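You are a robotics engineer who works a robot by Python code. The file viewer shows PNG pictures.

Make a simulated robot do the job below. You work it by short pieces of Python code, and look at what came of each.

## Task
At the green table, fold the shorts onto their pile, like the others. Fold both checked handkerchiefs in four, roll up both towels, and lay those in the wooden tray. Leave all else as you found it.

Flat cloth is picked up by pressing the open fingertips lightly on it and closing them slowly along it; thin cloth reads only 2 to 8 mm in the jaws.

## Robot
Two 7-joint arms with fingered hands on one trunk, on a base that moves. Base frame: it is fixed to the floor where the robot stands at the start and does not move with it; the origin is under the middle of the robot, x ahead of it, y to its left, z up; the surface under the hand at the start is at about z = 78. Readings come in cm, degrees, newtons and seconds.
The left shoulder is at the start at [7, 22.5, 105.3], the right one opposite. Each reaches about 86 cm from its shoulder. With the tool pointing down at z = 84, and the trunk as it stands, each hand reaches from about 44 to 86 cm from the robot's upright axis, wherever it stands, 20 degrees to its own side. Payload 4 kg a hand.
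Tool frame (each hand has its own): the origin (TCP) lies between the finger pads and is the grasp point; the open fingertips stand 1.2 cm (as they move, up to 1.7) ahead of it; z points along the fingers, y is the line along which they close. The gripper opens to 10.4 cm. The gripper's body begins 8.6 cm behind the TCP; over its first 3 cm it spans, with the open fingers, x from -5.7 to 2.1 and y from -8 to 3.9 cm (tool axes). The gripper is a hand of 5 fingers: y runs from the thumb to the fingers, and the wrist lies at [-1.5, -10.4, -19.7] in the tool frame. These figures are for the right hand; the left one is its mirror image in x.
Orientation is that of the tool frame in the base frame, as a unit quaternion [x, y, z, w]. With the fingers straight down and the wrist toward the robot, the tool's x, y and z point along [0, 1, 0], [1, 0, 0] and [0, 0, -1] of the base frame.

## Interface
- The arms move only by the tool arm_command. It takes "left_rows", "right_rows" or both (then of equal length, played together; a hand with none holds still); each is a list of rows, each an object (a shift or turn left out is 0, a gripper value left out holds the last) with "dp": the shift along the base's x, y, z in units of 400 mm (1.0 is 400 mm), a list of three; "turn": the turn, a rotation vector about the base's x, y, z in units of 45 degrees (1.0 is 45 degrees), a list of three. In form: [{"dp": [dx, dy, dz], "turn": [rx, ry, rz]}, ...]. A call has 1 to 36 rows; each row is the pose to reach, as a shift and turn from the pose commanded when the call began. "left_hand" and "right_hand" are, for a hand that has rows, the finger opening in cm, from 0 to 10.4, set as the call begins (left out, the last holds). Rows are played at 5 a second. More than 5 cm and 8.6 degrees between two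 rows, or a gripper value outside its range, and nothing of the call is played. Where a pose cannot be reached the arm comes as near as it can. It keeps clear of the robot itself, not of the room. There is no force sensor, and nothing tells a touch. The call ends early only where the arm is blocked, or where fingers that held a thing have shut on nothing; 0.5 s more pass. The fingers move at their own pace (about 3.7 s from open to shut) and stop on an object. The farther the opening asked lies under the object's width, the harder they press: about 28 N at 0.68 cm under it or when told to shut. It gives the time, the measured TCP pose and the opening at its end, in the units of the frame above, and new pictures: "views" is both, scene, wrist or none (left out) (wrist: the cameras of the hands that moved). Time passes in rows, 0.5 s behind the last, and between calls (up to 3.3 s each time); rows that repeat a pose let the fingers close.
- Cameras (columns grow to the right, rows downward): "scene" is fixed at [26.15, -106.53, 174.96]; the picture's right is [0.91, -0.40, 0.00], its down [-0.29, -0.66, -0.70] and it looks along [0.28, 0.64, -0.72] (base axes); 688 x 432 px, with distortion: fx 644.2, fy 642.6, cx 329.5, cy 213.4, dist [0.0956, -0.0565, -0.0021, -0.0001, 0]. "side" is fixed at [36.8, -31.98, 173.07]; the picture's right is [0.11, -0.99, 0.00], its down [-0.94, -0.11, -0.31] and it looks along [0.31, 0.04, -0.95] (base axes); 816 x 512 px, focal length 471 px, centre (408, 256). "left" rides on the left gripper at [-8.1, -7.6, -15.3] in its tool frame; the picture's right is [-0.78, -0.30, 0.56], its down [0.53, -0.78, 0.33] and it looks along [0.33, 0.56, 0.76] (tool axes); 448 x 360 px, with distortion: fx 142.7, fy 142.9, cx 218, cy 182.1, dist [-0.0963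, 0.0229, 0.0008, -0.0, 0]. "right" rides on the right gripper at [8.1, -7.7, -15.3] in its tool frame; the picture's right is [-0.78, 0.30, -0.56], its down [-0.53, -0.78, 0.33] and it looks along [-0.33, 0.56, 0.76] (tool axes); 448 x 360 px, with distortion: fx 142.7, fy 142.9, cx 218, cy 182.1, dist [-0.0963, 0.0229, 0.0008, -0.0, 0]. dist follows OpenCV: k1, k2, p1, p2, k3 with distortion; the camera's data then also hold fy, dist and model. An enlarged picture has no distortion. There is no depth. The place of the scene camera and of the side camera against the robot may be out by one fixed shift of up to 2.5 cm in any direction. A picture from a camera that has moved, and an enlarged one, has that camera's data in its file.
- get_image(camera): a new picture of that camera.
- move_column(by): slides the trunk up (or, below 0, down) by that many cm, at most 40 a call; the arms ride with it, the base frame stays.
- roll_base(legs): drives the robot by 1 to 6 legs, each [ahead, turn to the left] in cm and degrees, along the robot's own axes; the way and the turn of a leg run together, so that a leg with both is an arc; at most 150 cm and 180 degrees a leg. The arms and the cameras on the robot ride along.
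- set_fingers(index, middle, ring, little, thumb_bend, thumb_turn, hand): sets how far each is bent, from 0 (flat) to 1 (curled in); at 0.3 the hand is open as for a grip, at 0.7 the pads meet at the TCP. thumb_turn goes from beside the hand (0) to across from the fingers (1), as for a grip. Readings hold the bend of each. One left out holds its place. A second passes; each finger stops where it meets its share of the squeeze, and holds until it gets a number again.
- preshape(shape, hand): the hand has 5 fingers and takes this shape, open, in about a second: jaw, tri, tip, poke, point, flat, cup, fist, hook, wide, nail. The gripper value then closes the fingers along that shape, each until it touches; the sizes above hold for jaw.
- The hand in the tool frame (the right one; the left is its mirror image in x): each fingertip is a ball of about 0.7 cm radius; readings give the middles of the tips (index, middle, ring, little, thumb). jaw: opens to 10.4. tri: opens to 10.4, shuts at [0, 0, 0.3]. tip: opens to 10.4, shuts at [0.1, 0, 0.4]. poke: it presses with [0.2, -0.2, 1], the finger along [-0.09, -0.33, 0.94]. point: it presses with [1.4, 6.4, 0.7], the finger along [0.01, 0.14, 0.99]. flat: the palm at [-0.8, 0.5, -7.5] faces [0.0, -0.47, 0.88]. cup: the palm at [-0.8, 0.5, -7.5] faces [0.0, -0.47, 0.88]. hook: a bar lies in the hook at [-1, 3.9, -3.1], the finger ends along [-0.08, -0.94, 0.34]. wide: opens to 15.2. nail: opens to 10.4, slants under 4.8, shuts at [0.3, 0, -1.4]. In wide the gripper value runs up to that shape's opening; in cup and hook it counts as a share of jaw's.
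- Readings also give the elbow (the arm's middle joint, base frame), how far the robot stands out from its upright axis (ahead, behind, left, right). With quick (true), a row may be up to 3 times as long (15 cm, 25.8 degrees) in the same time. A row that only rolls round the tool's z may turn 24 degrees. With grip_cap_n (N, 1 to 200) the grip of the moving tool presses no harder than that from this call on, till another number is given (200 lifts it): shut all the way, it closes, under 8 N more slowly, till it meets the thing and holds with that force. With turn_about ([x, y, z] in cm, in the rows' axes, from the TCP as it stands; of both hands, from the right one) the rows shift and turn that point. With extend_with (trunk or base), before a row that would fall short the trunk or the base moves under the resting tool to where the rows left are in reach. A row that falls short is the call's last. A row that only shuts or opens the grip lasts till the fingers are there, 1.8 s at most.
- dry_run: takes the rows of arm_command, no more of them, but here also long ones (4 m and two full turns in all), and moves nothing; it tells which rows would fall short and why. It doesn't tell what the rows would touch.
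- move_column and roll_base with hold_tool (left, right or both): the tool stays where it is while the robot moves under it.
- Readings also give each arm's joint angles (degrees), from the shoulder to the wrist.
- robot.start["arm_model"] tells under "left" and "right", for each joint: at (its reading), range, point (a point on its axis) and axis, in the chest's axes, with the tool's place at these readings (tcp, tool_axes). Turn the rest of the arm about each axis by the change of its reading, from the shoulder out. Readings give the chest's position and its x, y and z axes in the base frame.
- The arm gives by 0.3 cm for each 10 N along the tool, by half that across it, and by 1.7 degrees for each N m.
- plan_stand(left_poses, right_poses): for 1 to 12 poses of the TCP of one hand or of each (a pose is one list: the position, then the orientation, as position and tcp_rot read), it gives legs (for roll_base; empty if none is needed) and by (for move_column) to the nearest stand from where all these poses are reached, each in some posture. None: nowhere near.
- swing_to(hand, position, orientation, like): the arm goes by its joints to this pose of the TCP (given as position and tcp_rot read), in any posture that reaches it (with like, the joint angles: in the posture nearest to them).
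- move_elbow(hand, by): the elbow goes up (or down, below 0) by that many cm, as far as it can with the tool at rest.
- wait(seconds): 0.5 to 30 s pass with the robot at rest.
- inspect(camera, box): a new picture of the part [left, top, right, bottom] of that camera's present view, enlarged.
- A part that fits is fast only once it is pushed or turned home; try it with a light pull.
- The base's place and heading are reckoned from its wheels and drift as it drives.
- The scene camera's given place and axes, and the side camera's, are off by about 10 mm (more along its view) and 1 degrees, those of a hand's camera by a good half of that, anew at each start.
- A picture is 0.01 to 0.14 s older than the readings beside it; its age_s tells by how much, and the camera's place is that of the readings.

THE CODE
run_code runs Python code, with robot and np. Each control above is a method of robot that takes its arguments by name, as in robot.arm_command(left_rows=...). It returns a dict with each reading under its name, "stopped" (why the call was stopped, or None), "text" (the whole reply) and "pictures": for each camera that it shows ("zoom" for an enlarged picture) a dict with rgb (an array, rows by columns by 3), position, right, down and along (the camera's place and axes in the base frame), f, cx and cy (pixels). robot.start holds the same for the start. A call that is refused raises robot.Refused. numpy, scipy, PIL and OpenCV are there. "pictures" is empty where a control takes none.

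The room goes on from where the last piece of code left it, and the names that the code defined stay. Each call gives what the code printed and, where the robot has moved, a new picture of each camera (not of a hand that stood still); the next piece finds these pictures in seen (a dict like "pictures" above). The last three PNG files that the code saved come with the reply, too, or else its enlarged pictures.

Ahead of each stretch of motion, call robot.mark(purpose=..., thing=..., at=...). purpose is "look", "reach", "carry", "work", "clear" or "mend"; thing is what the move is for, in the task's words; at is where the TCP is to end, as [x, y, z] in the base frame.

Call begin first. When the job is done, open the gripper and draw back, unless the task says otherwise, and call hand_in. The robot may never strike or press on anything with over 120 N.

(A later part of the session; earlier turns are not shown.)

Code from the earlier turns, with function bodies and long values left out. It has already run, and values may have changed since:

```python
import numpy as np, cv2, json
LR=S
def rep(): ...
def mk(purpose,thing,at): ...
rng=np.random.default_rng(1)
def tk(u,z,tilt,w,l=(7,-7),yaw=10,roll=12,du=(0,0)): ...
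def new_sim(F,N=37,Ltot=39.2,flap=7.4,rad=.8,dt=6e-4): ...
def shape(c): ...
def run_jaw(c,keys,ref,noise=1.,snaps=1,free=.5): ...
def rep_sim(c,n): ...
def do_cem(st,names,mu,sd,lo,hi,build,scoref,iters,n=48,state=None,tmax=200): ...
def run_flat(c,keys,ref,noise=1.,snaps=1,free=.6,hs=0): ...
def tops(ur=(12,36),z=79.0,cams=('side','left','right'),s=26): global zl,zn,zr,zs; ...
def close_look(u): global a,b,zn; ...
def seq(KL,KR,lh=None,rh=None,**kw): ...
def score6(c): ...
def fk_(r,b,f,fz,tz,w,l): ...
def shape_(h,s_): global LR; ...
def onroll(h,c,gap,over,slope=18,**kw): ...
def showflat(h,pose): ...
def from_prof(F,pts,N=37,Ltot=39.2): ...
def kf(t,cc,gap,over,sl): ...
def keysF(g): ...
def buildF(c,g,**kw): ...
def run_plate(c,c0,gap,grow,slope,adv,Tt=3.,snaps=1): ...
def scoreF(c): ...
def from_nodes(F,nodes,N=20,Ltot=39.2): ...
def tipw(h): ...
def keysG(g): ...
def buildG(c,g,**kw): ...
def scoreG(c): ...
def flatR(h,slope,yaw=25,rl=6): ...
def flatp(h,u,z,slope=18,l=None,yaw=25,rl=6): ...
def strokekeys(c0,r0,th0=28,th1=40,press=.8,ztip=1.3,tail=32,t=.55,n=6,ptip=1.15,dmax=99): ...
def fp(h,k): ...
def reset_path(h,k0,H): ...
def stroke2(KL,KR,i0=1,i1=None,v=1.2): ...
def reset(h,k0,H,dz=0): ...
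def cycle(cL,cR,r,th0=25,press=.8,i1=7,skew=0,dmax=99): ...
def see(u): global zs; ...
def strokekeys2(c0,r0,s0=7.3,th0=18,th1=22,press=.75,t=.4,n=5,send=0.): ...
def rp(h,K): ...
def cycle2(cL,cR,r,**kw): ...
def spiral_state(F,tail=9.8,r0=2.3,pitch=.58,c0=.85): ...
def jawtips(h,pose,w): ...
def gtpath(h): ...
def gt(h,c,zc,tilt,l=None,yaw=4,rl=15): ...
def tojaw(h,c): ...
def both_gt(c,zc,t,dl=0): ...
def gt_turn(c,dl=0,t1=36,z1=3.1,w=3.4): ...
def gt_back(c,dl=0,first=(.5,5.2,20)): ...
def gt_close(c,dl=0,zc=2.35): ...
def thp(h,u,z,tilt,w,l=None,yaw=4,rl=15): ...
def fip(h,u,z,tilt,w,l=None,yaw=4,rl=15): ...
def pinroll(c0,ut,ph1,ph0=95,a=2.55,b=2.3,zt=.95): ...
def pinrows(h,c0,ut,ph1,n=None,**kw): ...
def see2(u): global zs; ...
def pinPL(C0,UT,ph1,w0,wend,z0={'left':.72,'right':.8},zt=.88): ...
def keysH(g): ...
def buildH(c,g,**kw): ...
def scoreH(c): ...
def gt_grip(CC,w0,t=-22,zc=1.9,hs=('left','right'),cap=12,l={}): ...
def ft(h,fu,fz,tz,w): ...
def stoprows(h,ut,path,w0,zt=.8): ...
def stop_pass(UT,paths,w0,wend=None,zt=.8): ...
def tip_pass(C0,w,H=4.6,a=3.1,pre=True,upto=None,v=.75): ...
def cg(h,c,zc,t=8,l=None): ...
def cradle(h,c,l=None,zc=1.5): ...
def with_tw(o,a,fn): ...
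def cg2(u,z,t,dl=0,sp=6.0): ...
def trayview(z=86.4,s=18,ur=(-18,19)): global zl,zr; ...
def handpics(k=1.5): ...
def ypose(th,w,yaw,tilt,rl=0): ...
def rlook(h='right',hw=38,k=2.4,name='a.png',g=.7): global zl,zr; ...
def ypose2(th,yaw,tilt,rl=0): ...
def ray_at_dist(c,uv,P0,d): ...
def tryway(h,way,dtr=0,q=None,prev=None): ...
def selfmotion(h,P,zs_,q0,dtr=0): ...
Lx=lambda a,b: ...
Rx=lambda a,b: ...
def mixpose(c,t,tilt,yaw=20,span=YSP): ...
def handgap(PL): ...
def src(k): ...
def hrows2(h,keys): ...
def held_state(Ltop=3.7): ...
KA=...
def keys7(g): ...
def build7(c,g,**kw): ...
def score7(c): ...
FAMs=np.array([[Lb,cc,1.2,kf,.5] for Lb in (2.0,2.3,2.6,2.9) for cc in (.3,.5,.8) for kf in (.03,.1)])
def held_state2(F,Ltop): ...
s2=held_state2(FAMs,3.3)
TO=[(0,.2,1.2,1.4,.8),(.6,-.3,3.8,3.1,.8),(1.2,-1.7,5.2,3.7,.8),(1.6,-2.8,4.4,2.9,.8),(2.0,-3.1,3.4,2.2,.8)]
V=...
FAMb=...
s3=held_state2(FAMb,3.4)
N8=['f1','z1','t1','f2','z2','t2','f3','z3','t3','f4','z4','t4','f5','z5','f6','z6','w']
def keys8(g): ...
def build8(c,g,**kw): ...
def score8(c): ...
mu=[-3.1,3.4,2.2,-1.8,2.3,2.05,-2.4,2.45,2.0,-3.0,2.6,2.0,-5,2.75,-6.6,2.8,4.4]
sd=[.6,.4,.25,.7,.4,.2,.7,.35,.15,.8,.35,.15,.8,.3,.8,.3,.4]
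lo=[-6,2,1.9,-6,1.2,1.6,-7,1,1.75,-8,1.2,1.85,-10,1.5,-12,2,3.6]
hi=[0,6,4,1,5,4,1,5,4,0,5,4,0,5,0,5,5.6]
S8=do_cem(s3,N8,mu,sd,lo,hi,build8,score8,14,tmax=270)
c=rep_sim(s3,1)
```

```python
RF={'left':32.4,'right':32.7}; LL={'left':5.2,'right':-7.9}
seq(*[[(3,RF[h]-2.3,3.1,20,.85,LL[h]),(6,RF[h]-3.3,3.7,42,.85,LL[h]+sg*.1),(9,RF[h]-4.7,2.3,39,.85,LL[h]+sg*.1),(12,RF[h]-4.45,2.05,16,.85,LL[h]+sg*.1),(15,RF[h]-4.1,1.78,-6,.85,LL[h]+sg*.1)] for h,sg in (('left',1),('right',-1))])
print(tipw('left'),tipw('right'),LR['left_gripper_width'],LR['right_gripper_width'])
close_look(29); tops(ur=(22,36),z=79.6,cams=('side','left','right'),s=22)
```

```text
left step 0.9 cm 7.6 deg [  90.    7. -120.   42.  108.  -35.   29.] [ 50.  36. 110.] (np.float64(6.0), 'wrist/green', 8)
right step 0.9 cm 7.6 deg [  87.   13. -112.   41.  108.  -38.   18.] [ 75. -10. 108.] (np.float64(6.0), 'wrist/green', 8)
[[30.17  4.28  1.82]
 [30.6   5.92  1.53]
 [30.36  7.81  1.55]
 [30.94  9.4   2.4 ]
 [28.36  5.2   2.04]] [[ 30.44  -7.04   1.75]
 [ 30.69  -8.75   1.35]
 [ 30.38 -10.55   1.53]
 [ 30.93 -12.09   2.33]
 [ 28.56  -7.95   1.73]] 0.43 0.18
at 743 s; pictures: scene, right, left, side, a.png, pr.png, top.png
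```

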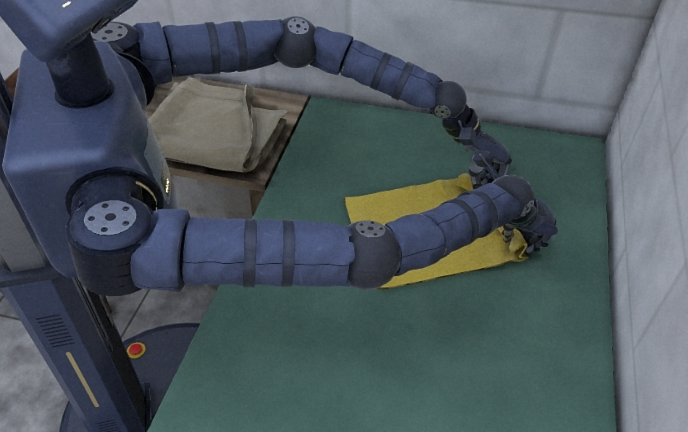

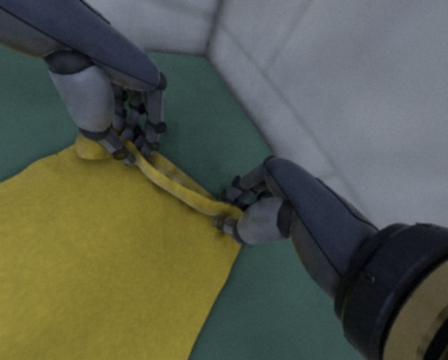

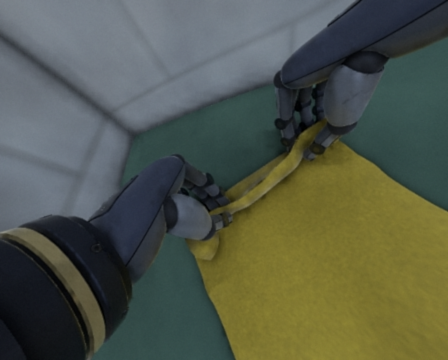

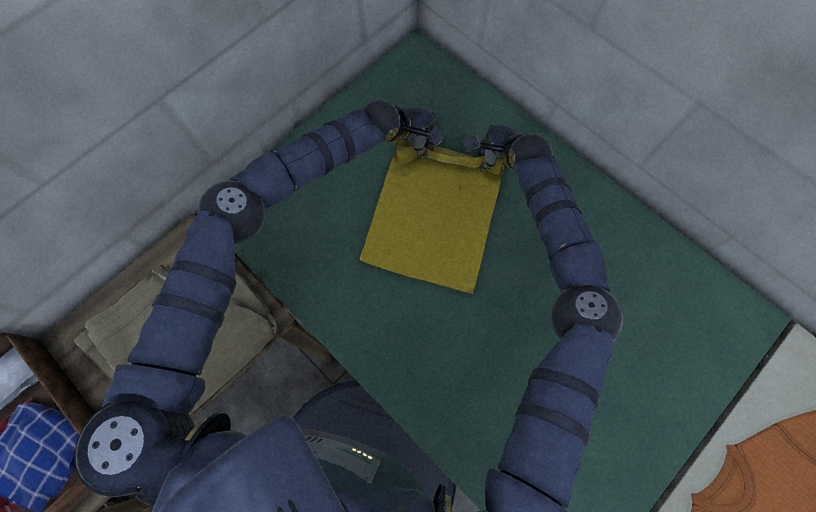

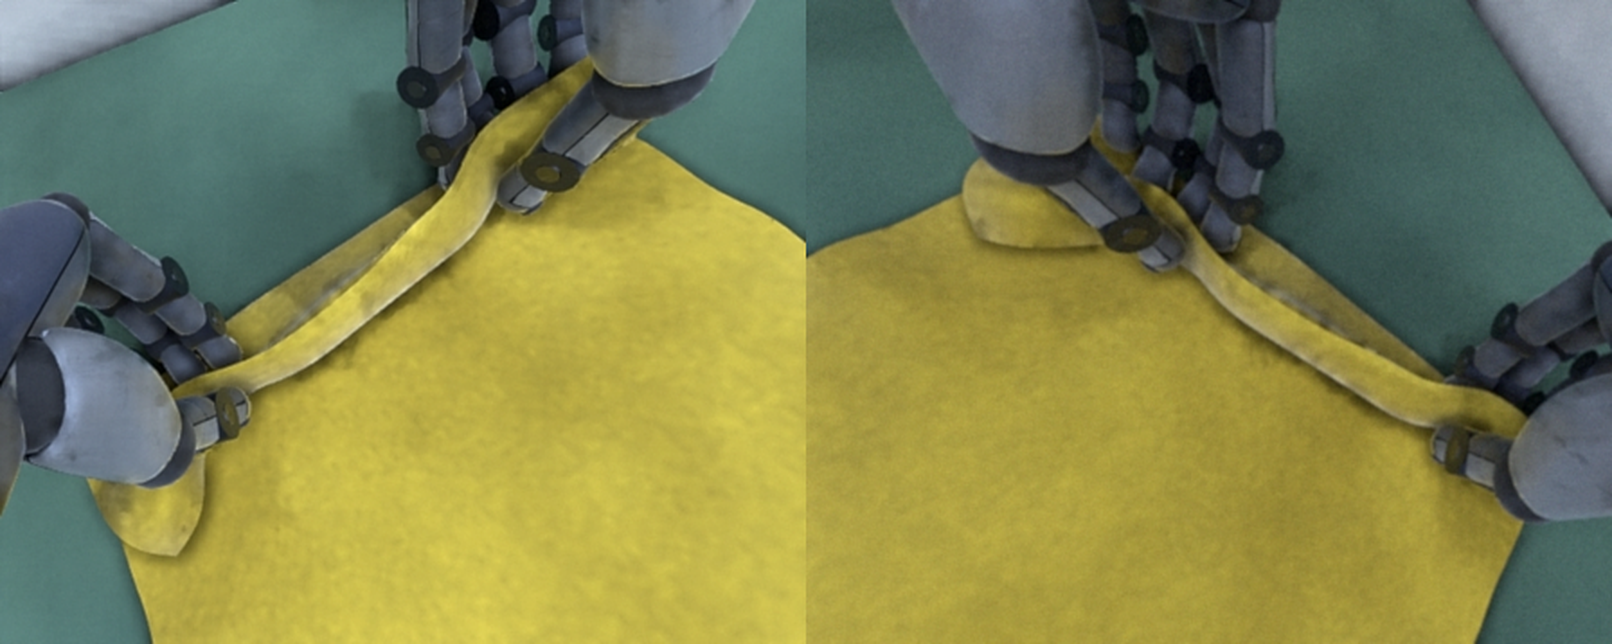

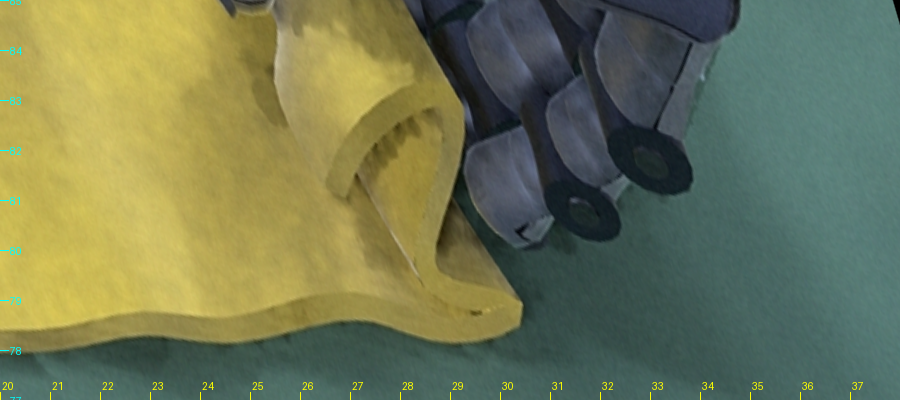

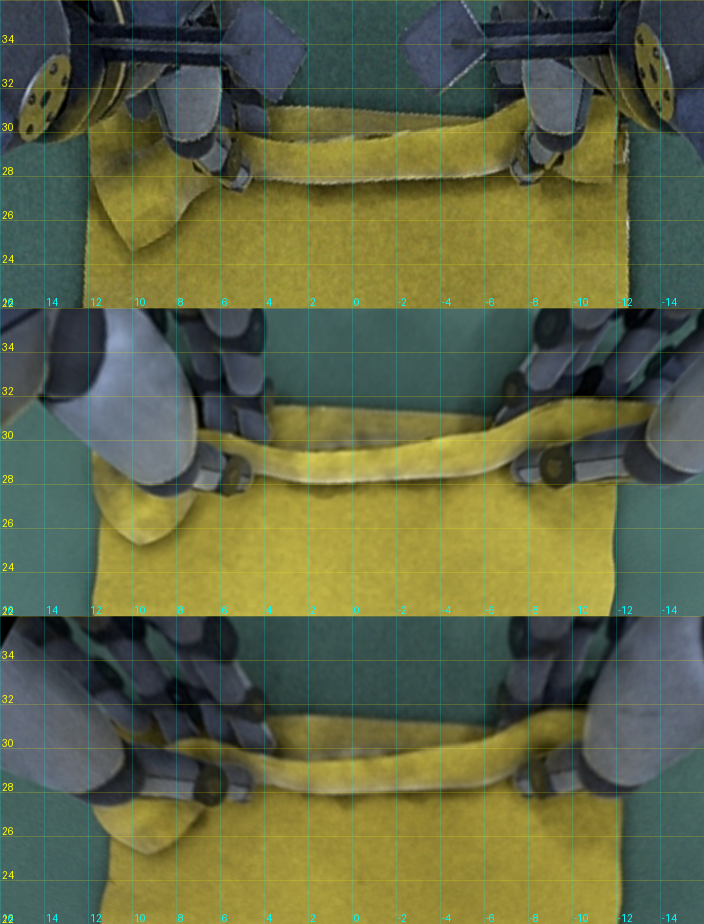

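```python
LL={'left':5.3,'right':-8.0}
seq(*[[(2,RF[h]-4.15,z,-3,.85,LL[h])] for h,z in (('left',1.42),('right',1.5))])
seq(*[[fk_(3.2,RF[h],-2.75,1.55,1.9,2.6,LL[h]),fk_(6.5,RF[h],-3.0,2.2,2.05,4.4,LL[h]),fk_(7,RF[h],-3.1,2.3,2.05,4.4,LL[h])] for h in ('left','right')],lh=4.5,rh=4.5)
print(tipw('left'),tipw('right'),LR['left_gripper_width'],LR['right_gripper_width'])
close_look(28); tops(ur=(21,35),z=79.6,cams=('side','left','right'),s=22)
```

```text
left step 0.2 cm 1.5 deg [  87.   10. -111.   47.   91.  -35.   38.] [ 49.  38. 108.] (np.float64(15.7), 'cam/green', 1)
right step 0.1 cm 1.5 deg [  84.   16. -104.   47.   93.  -37.   25.] [ 75. -12. 107.] (np.float64(15.8), 'cam/green', 1)
left step 0.7 cm 1.9 deg [  93.   16. -119.   65.   74.  -30.   64.] [ 47.  40. 111.] (np.float64(13.6), 'elbow/wallL', 6)
right step 0.7 cm 1.9 deg [  89.   23. -111.   65.   78.  -31.   48.] [ 76. -16. 109.] (np.float64(16.0), 'wrist/green', 6)
[[29.14  3.85  2.4 ]
 [29.52  5.43  2.11]
 [29.82  7.13  2.22]
 [30.17  8.76  3.11]
 [23.45  5.38  2.17]] [[ 29.49  -6.56   2.43]
 [ 29.76  -8.18   2.07]
 [ 30.09  -9.83   2.07]
 [ 30.52 -11.49   3.01]
 [ 23.78  -8.1    1.88]] 4.46 4.25
at 746 s; pictures: scene, right, left, side, a.png, pr.png, top.png
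```

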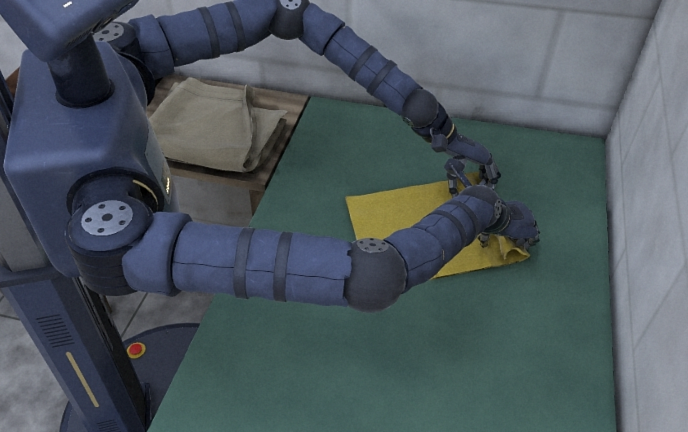

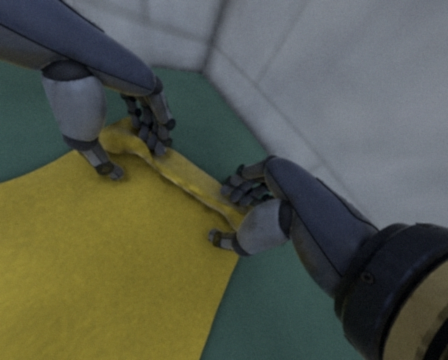

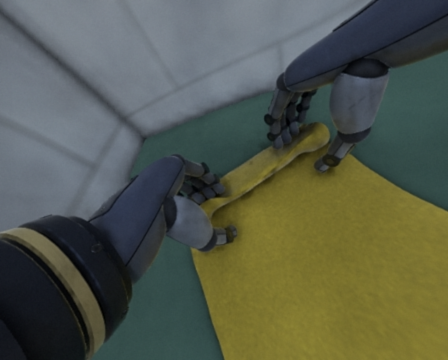

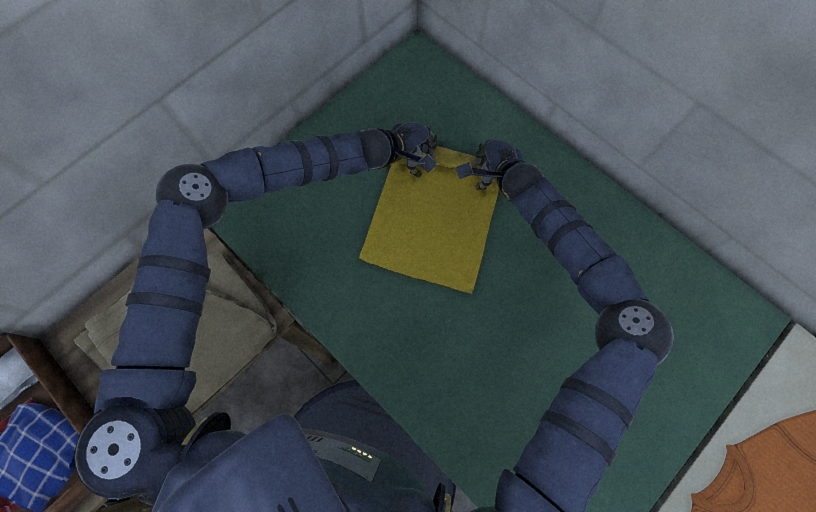

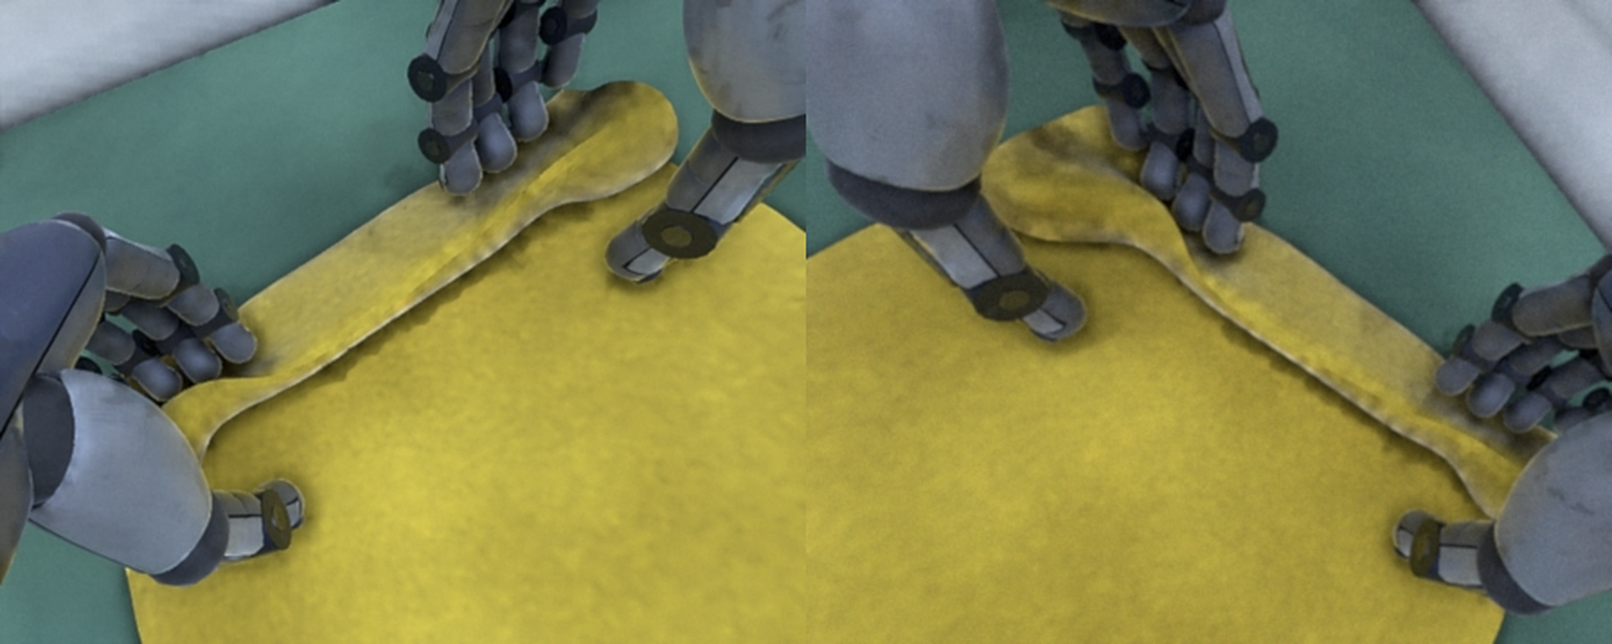

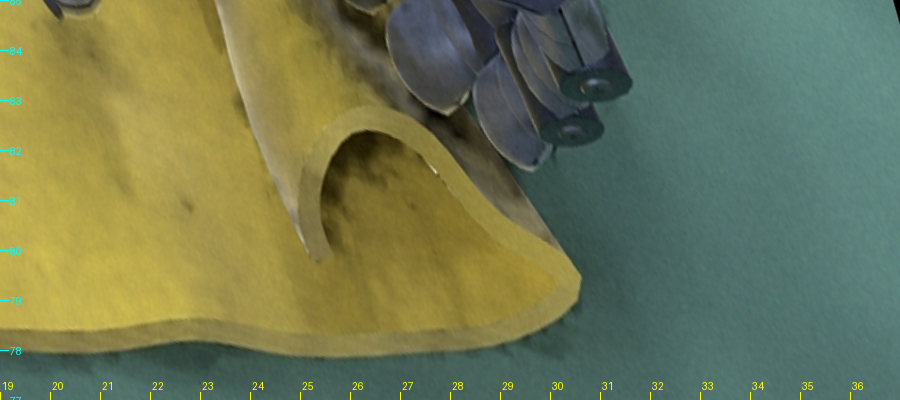

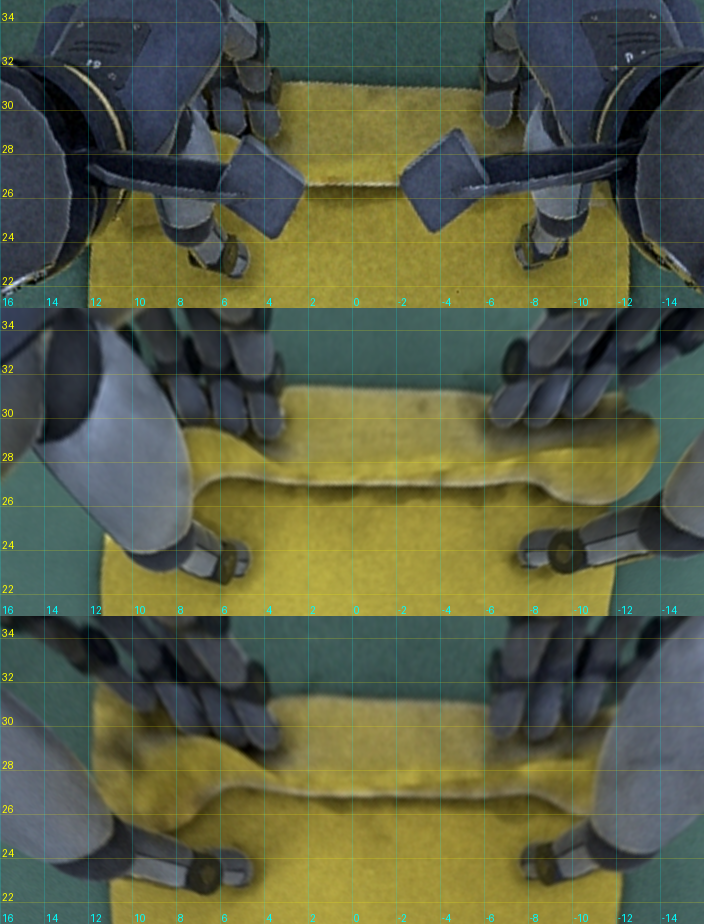

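```python
seq(*[[fk_(2,RF[h],-3.9+d,2.75,2.1,4.4,LL[h]+sg*.1),fk_(4.5,RF[h],-5.2+d,3.0,2.15,4.4,LL[h]+sg*.2),fk_(7,RF[h],-6.4+d,2.95,2.2,4.4,LL[h]+sg*.3)] for h,sg,d in (('left',1,0),('right',-1,-.15))])
print(tipw('left'),tipw('right'),LR['left_gripper_width'],LR['right_gripper_width'])
close_look(27); tops(ur=(19,33),z=79.8,cams=('side','left','right'),s=22)
```

```text
left step 0.5 cm 1.9 deg [  95.   22. -120.   81.   49.  -33.   88.] [ 45.  43. 112.] (np.float64(11.2), 'elbow/wallL', 6)
right step 0.5 cm 1.9 deg [  90.   31. -112.   81.   54.  -31.   72.] [ 77. -21. 110.] (np.float64(15.2), 'wrist/green', 4)
[[25.86  4.22  3.02]
 [26.24  5.81  2.74]
 [26.49  7.52  2.85]
 [26.73  9.17  3.74]
 [20.19  5.63  2.29]] [[ 26.05  -6.92   3.16]
 [ 26.32  -8.54   2.79]
 [ 26.61 -10.2    2.79]
 [ 26.92 -11.88   3.74]
 [ 20.37  -8.33   2.12]] 4.46 4.25
at 748 s; pictures: scene, right, left, side, a.png, pr.png, top.png
```

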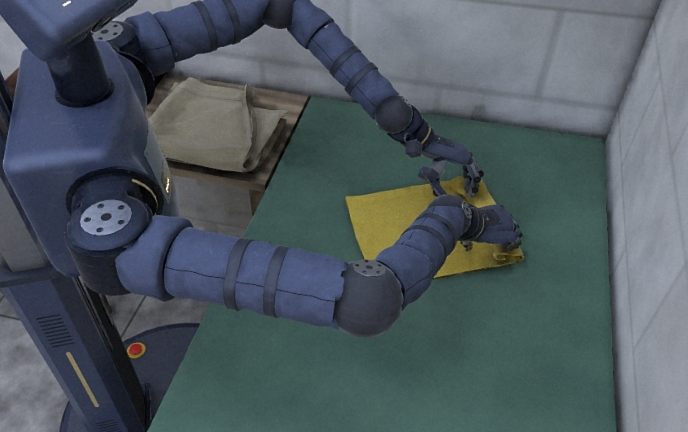

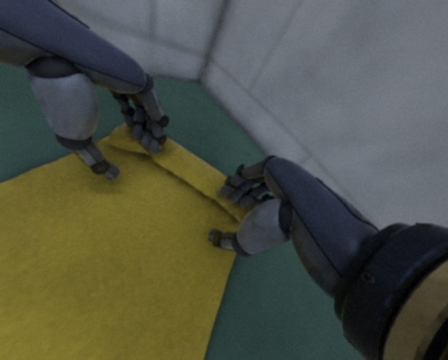

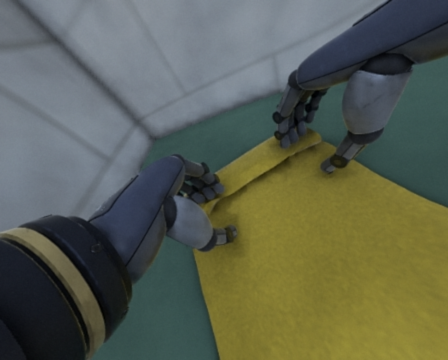

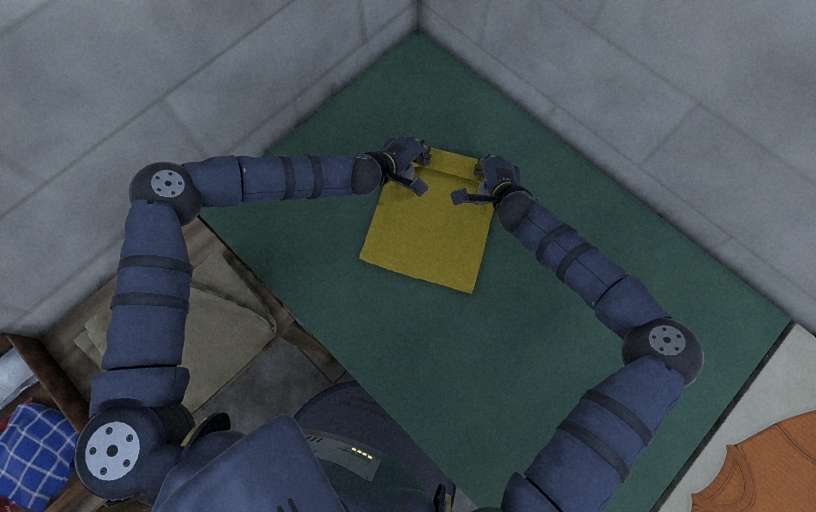

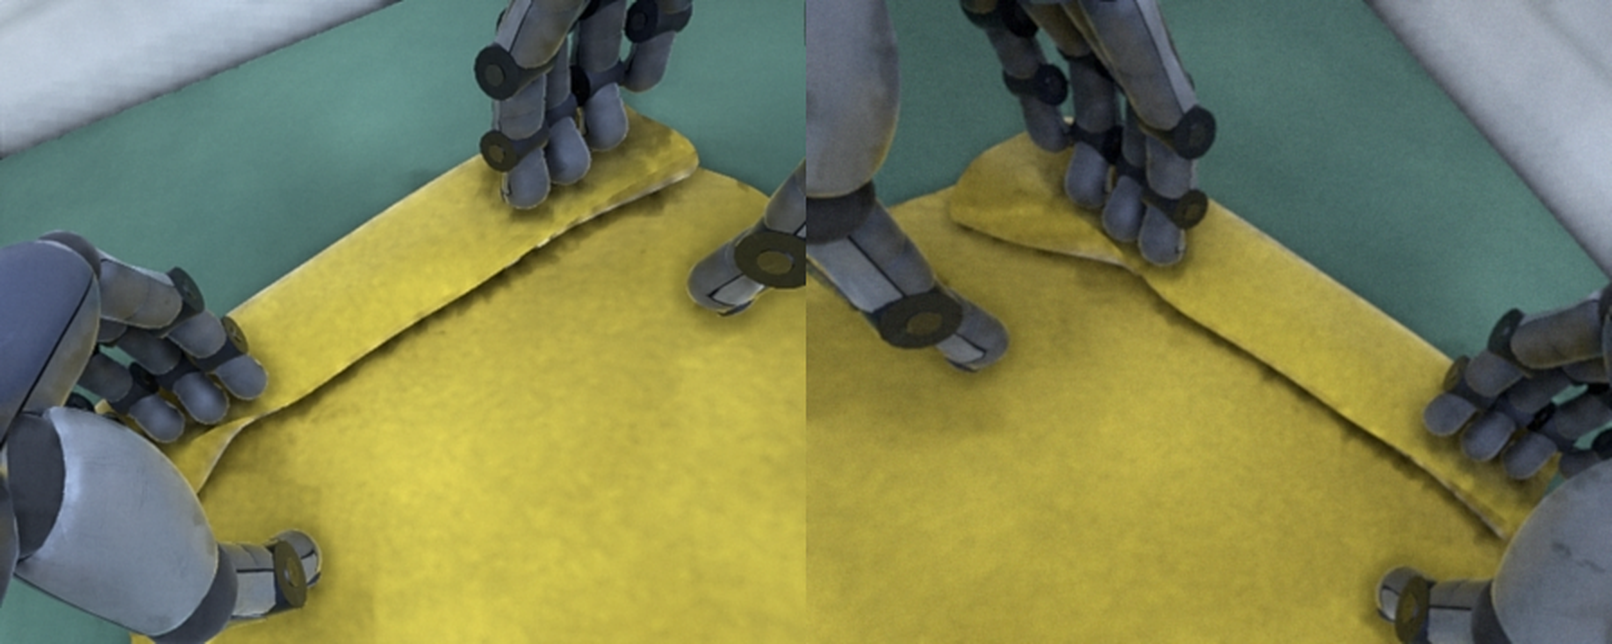

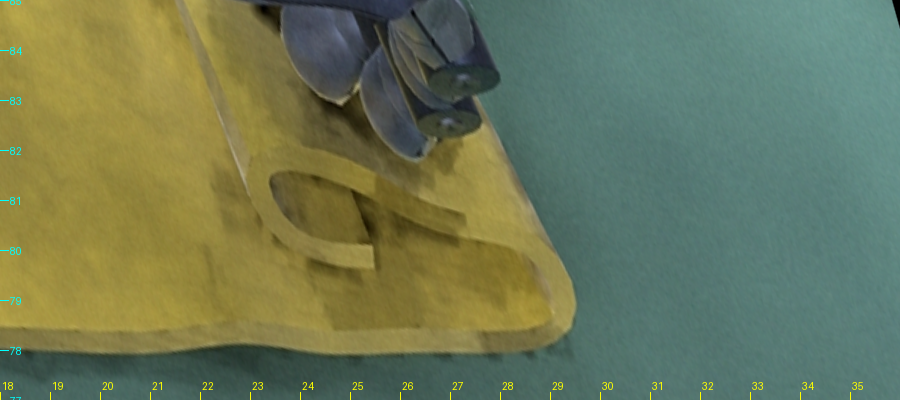

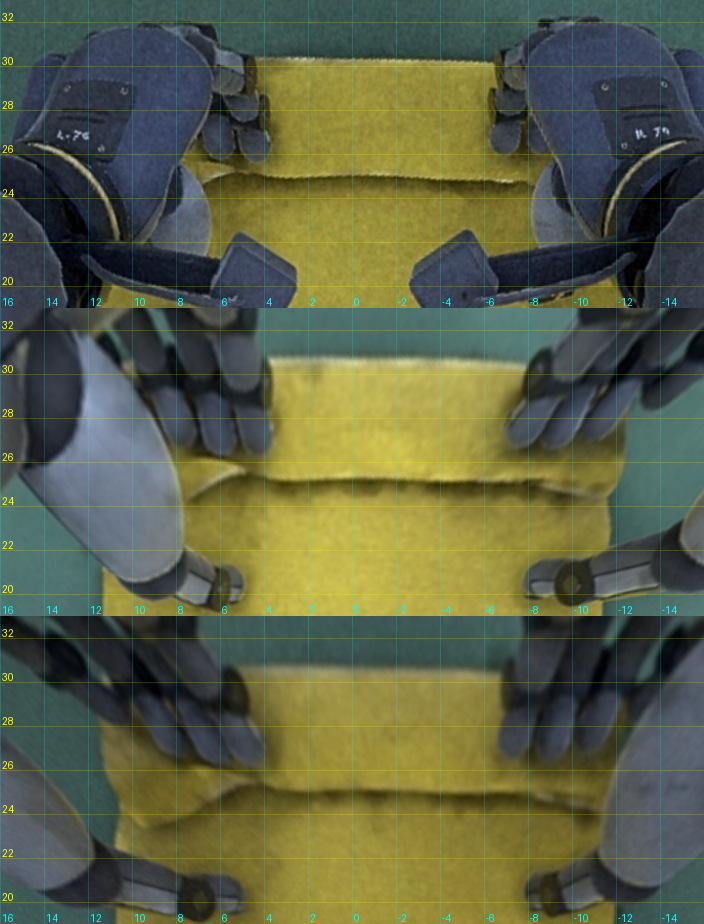

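```python
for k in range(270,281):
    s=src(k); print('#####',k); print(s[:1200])
rep(); print(tipw('left')); print(tipw('right'))
```

```text
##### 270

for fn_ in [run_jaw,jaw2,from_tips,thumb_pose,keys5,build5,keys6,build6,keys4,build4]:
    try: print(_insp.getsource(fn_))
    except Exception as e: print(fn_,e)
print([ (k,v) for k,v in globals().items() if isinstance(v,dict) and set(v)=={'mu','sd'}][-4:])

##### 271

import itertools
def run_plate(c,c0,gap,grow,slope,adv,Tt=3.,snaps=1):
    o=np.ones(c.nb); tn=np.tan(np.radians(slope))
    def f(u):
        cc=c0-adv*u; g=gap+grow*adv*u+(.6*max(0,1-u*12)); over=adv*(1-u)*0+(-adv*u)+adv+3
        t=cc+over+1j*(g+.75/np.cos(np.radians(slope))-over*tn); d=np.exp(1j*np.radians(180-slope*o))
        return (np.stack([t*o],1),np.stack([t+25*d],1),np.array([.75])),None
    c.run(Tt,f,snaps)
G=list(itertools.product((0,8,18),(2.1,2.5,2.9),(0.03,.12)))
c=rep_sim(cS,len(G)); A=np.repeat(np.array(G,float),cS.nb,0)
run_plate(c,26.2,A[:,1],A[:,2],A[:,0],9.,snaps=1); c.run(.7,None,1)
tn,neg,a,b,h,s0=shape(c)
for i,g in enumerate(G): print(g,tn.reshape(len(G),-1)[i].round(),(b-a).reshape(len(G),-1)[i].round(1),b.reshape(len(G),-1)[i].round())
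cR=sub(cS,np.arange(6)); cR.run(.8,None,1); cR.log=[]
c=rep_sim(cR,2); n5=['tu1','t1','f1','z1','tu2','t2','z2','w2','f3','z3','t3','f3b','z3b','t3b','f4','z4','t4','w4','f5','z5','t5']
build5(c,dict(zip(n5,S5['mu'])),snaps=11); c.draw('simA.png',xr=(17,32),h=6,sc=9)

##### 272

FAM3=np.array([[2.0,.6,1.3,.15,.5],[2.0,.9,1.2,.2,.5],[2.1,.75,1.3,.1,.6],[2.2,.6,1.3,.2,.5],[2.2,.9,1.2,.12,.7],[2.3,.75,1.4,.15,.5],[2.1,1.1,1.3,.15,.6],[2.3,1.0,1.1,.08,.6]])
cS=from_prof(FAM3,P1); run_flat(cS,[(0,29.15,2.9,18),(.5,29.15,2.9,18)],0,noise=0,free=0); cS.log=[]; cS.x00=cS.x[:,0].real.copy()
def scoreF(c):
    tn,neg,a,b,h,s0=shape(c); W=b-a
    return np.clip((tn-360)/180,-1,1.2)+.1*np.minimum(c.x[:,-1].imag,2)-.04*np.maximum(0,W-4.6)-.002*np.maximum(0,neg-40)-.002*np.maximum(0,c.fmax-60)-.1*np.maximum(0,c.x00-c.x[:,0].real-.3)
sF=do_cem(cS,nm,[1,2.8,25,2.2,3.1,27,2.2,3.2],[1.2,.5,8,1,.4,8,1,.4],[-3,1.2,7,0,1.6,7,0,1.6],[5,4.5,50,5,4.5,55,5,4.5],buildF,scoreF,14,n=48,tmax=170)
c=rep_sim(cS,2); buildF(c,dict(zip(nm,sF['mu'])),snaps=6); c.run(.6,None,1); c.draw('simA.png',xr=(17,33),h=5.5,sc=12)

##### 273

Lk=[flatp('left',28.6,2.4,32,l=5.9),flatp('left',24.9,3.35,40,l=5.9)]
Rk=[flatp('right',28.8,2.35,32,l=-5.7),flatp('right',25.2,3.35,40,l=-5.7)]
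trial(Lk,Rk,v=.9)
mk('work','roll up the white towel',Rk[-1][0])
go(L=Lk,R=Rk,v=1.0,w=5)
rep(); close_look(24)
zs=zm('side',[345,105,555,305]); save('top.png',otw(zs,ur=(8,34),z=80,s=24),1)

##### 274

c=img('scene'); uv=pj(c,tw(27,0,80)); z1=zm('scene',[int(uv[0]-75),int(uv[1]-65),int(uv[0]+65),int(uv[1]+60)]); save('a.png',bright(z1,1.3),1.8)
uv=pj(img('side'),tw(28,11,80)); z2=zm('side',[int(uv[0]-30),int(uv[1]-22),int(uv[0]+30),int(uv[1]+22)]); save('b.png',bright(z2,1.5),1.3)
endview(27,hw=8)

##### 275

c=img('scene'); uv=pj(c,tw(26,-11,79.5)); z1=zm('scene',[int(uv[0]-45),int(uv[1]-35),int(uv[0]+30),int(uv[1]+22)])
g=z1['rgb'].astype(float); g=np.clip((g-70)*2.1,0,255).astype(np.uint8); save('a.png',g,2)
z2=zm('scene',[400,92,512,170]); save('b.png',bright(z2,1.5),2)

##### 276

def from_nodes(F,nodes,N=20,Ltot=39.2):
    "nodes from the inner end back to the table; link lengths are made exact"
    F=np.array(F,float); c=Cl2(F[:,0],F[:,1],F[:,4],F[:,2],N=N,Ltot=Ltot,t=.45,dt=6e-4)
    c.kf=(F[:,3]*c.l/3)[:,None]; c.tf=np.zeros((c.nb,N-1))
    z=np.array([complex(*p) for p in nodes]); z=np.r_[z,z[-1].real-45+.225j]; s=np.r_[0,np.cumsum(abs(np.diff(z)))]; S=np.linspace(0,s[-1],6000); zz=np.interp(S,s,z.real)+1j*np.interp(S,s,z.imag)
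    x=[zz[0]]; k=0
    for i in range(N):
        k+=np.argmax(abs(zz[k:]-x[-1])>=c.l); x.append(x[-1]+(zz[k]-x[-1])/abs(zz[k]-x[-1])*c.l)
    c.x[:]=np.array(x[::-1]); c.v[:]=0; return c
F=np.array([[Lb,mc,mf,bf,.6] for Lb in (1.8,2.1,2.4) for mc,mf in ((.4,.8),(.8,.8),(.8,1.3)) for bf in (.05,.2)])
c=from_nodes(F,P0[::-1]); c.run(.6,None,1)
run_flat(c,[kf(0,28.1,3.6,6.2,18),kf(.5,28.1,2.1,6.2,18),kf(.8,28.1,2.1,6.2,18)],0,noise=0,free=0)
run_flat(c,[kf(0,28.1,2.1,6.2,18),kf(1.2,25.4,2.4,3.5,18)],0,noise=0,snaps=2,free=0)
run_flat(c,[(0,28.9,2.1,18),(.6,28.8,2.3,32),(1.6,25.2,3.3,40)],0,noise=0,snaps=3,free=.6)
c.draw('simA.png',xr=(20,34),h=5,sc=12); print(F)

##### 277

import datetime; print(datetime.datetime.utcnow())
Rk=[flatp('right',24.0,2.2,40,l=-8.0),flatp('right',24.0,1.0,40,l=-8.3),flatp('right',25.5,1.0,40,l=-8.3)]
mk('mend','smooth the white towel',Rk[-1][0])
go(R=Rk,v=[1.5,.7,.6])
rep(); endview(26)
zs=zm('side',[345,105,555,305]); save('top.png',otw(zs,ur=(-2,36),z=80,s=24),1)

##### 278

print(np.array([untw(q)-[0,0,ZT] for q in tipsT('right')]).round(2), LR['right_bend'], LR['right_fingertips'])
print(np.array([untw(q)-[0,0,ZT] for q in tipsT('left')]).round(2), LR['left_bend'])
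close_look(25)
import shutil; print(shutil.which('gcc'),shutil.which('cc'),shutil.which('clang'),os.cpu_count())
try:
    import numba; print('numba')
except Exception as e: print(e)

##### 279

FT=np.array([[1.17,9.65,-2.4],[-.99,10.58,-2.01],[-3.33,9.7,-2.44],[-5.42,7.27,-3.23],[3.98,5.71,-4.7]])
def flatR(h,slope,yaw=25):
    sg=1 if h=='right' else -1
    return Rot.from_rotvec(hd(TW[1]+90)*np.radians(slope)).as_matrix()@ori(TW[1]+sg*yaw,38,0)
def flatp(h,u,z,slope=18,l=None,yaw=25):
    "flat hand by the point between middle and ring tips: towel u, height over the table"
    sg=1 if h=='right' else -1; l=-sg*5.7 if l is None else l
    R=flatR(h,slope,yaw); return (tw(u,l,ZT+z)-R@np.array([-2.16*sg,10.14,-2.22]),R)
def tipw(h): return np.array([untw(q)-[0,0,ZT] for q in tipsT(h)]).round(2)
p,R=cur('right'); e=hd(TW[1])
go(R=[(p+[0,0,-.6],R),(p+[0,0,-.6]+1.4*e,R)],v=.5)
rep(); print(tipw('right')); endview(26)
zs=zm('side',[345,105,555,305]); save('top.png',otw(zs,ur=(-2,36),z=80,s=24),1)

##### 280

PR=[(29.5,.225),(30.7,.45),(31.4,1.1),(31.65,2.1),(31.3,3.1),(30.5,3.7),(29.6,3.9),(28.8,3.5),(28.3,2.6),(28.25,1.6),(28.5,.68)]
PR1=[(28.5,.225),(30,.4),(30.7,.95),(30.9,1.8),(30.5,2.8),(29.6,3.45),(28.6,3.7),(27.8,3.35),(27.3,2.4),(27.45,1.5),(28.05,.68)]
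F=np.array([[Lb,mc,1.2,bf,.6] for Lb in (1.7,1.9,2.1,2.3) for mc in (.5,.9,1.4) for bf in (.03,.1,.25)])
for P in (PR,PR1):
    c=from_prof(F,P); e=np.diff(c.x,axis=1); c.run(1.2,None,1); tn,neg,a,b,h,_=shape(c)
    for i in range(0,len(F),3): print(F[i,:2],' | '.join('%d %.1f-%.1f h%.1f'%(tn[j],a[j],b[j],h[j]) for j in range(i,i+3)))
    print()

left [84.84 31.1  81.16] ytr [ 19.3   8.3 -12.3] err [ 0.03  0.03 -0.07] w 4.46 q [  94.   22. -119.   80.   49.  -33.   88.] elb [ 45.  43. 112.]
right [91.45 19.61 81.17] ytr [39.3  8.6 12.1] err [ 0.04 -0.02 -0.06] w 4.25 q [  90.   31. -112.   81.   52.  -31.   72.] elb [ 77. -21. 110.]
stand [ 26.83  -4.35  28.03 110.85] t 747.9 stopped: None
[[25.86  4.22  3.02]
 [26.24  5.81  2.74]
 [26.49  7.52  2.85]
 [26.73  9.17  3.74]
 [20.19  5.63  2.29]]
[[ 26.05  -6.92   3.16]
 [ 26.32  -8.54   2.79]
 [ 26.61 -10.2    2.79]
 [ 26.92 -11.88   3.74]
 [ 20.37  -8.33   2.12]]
at 748 s; pictures: none, as the robot has not moved
```

```python
see(26)
```

```text
at 748 s; pictures: pr.png, top.png
```

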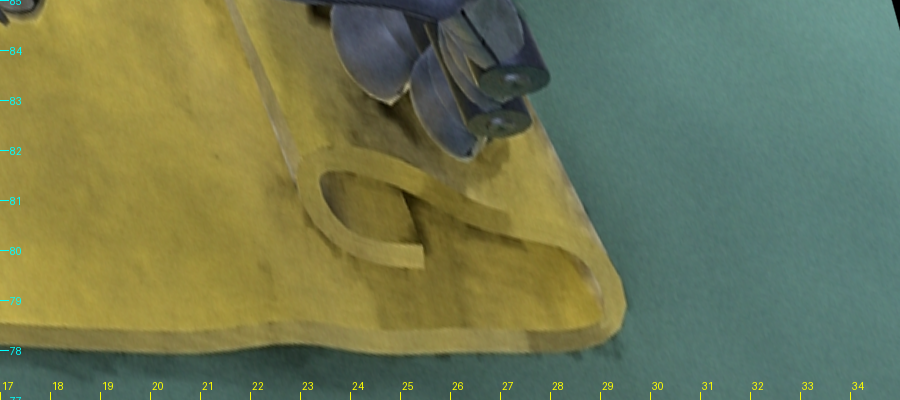

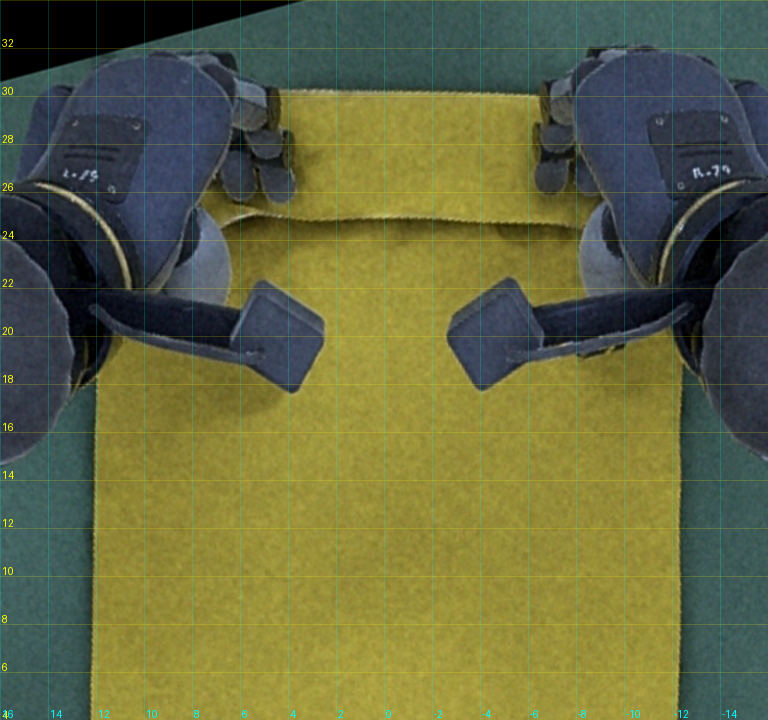

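```python
PY=[(28.3,.225),(29.4,.35),(30.05,1.0),(29.7,1.7),(28.5,2.0),(26.5,2.0),(25.5,1.8),(25.2,1.3),(25.7,.8),(27,.68),(28.3,.68)]
PYe=[(28.3,.225),(29.4,.35),(30.05,1.0),(29.6,1.7),(28.2,2.1),(26.3,2.3),(24.8,2.2),(24.3,1.6),(24.8,.9),(26.5,.75)]
FAMy=np.array([[2.0,.3,1.2,.1,.5],[2.15,.45,1.2,.06,.5],[2.3,.4,1.0,.1,.6],[2.3,.6,1.4,.06,.5],[2.45,.7,1.2,.1,.5],[2.15,.8,1.3,.12,.5],[2.0,.9,1.2,.2,.5],[2.2,.9,.9,.12,.7]])
cY=from_prof(FAMy,PY); run_flat(cY,[(0,29.5,2.78,1),(.4,29.5,2.78,1)],0,noise=0,free=0); cY.log=[]; cY.x00=cY.x[:,0].real.copy()
print(np.round(shape(cY),1))
for nm,K in {'white':[(0,32.4,1.55,28),(.8,32.4,1.55,28),(1.4,30,2.1,38),(2.0,26.9,3.2,45),(2.6,23.8,3.4,40)],
             'fwd':[(0,31.4,1.55,28),(.8,31.4,1.55,28),(1.4,29,2.1,38),(2.0,25.9,3.2,45),(2.6,22.8,3.4,40)],
             'low':[(0,31.4,1.7,20),(.8,31.4,1.7,20),(1.4,29,2.1,34),(2.0,25.9,3.1,42),(2.6,22.8,3.3,40)]}.items():
    c=rep_sim(cY,1); c.capold=None; run_flat(c,K[:2],0,noise=0,free=0,snaps=1); print(nm); print(np.round(shape(c),1)[[0,2,3,4]])
    run_flat(c,[(k[0]-.8,)+k[1:] for k in K[1:]],0,noise=0,free=0,snaps=5); print(np.round(shape(c),1)[[0,2,3,4]])
    if nm=='white': c.draw('simA.png',xr=(19,35),h=5.5,sc=10)
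```

```text
[[360.1 360.2 360.7 360.4 361.  360.4 360.1 360.5]
 [  0.6   0.8   0.8   0.9   0.9   0.7   0.8   0.7]
 [ 24.9  24.9  24.9  24.9  24.9  24.9  24.9  24.9]
 [ 30.3  30.2  30.2  30.2  30.2  30.2  30.2  30.2]
 [  2.1   2.1   2.1   2.1   2.1   2.1   2.1   2.1]
 [ 29.7  29.7  29.7  29.7  29.7  29.7  29.7  29.7]]
white
[[360.3 361.3 360.5 360.8 359.8 360.7 360.3 360.7]
 [ 25.   25.2  25.1  25.2  25.2  25.   25.   25.1]
 [ 30.1  30.   30.   30.   30.   29.9  30.2  29.9]
 [  2.5   2.9   2.9   3.    3.    2.8   2.3   2.8]]
[[369.7 380.4 380.2 515.7 534.4 533.9 530.3 534. ]
 [ 23.4  21.4  20.   20.4  20.5  20.9  21.3  21. ]
 [ 28.6  27.3  26.1  25.8  25.5  26.   26.4  26.1]
 [  2.9   2.7   3.1   3.    3.    2.8   2.8   2.8]]
fwd
[[359.6 359.6 359.6 359.8 359.3 359.7 359.5 359.6]
 [ 24.9  25.   25.   25.1  25.1  25.   24.9  25. ]
 [ 30.2  30.2  30.1  30.1  30.1  30.2  30.2  30.2]
 [  2.1   2.3   2.4   2.5   2.5   2.2   2.1   2.3]]
[[369.3 372.5 375.1 403.1 525.7 527.7 537.3 375.8]
 [ 21.8  21.8  20.1  20.   20.   20.1  20.8  23.4]
 [ 27.6  27.6  26.3  26.2  25.4  25.5  25.9  28.5]
 [  2.8   2.9   2.8   2.8   2.8   2.8   2.8   3. ]]
low
[[359.8 359.8 359.8 359.7 359.7 359.8 359.6 359.8]
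 [ 24.9  24.9  24.9  25.   25.   24.9  24.9  24.9]
 [ 30.3  30.2  30.2  30.2  30.2  30.2  30.2  30.2]
 [  2.    2.1   2.2   2.2   2.3   2.1   2.    2.1]]
[[368.7 372.1 374.  383.9 407.2 527.2 369.3 370.9]
 [ 21.7  21.7  20.1  19.9  19.9  20.1  23.2  23.5]
 [ 27.6  27.5  26.3  26.2  26.1  25.5  28.5  28.6]
 [  2.7   2.7   2.7   2.7   2.7   2.7   2.7   2.9]]
at 748 s; pictures: simA.png
```

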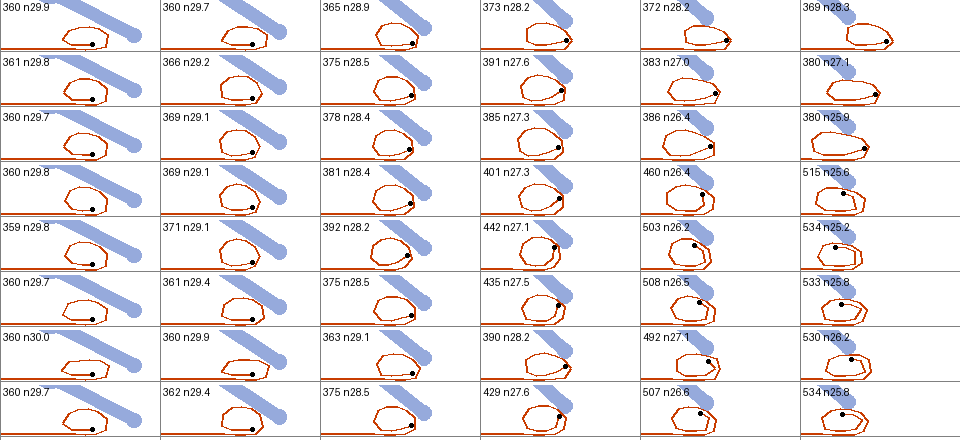

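```python
NY=['u0','z0','s0','d1','z1','s1','d2','z2','s2','d3','z3','s3','d4','z4']
def keysY(g):
    u1=g['u0']-g['d1']; u2=u1-g['d2']; u3=u2-g['d3']; u4=u3-g['d4']
    return [(0,g['u0'],g['z0'],g['s0']),(.7,g['u0'],g['z0'],g['s0']),(1.2,u1,g['z1'],g['s1']),(1.7,u2,g['z2'],g['s2']),(2.2,u3,g['z3'],g['s3']),(2.7,u4,g['z4'],g['s3'])]
def buildY(c,g,**kw): c.capold=None; run_flat(c,keysY(g),0,noise=kw.pop('noise',1.1),free=0,**kw)
def scoreY(c):
    tn,neg,a,b,h,s0=shape(c); W=b-a
    return np.clip((tn-360)/180,-1,1.25)+.1*np.minimum(c.x[:,-1].imag,2)-.06*np.maximum(0,W-4.8)-.002*np.maximum(0,neg-40)-.002*np.maximum(0,c.fmax-60)-.1*np.maximum(0,c.x00-c.x[:,0].real-.3)
sY=do_cem(cY,NY,[32.6,1.55,30,2.2,2.1,38,2.3,3.1,45,2.3,3.5,42,2.0,3.6],[.5,.3,5,.6,.35,5,.6,.35,5,.6,.3,5,.6,.3],[30.5,1.0,18,0,1.1,18,0,1.2,18,0,1.6,18,0,1.6],[34,3,45,5,4,48,5,4.5,50,5,4.6,50,4,4.6],buildY,scoreY,14,n=48,tmax=230)
gY=dict(zip(NY,sY['mu'])); c=rep_sim(cY,1); buildY(c,gY,snaps=9,noise=0); print(np.round(shape(c),1)[[0,2,3,4]]); c.draw('simA.png',xr=(19,35),h=5.5,sc=10)
print(np.round(keysY(gY),2))
```

```text
cand 0.51 best 0.80 elite 0.72 all 0.40 | cand 0.77 best 0.79 elite 0.72 all 0.45 | cand 0.66 best 0.83 elite 0.79 all 0.52 | cand 0.80 best 0.81 elite 0.79 all 0.56 | cand 0.80 best 0.84 elite 0.81 all 0.61 | cand 0.82 best 0.83 elite 0.82 all 0.64 | cand 0.80 best 0.84 elite 0.83 all 0.74 | cand 0.84 best 0.85 elite 0.83 all 0.76 | cand 0.85 best 0.86 elite 0.84 all 0.73 | cand 0.83 best 0.86 elite 0.84 all 0.78 | cand 0.84 best 0.85 elite 0.84 all 0.77 | cand 0.85 best 0.87 elite 0.85 all 0.80 | cand 0.85 best 0.87 elite 0.85 all 0.81 | cand 0.83 best 0.85 elite 0.84 all 0.80 | 
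{'u0': 33.03, 'z0': 1.12, 's0': 25.3, 'd1': 2.75, 'z1': 1.44, 's1': 39.34, 'd2': 2.9, 'z2': 2.94, 's2': 45.26, 'd3': 2.96, 'z3': 3.63, 's3': 45.19, 'd4': 3.27, 'z4': 3.49}
[[372.2 370.1 383.  565.  567.2 582.7 580.5 578.2]
 [ 22.   22.1  20.   18.8  18.8  18.9  19.4  19.2]
 [ 27.6  27.5  26.2  23.9  23.8  23.9  24.4  24.1]
 [  3.    3.3   2.9   2.9   2.9   2.9   2.9   2.9]]
[[ 0.   33.03  1.12 25.3 ]
 [ 0.7  33.03  1.12 25.3 ]
 [ 1.2  30.28  1.44 39.34]
 [ 1.7  27.38  2.94 45.26]
 [ 2.2  24.42  3.63 45.19]
 [ 2.7  21.15  3.49 45.19]]
at 748 s; pictures: simA.png
```

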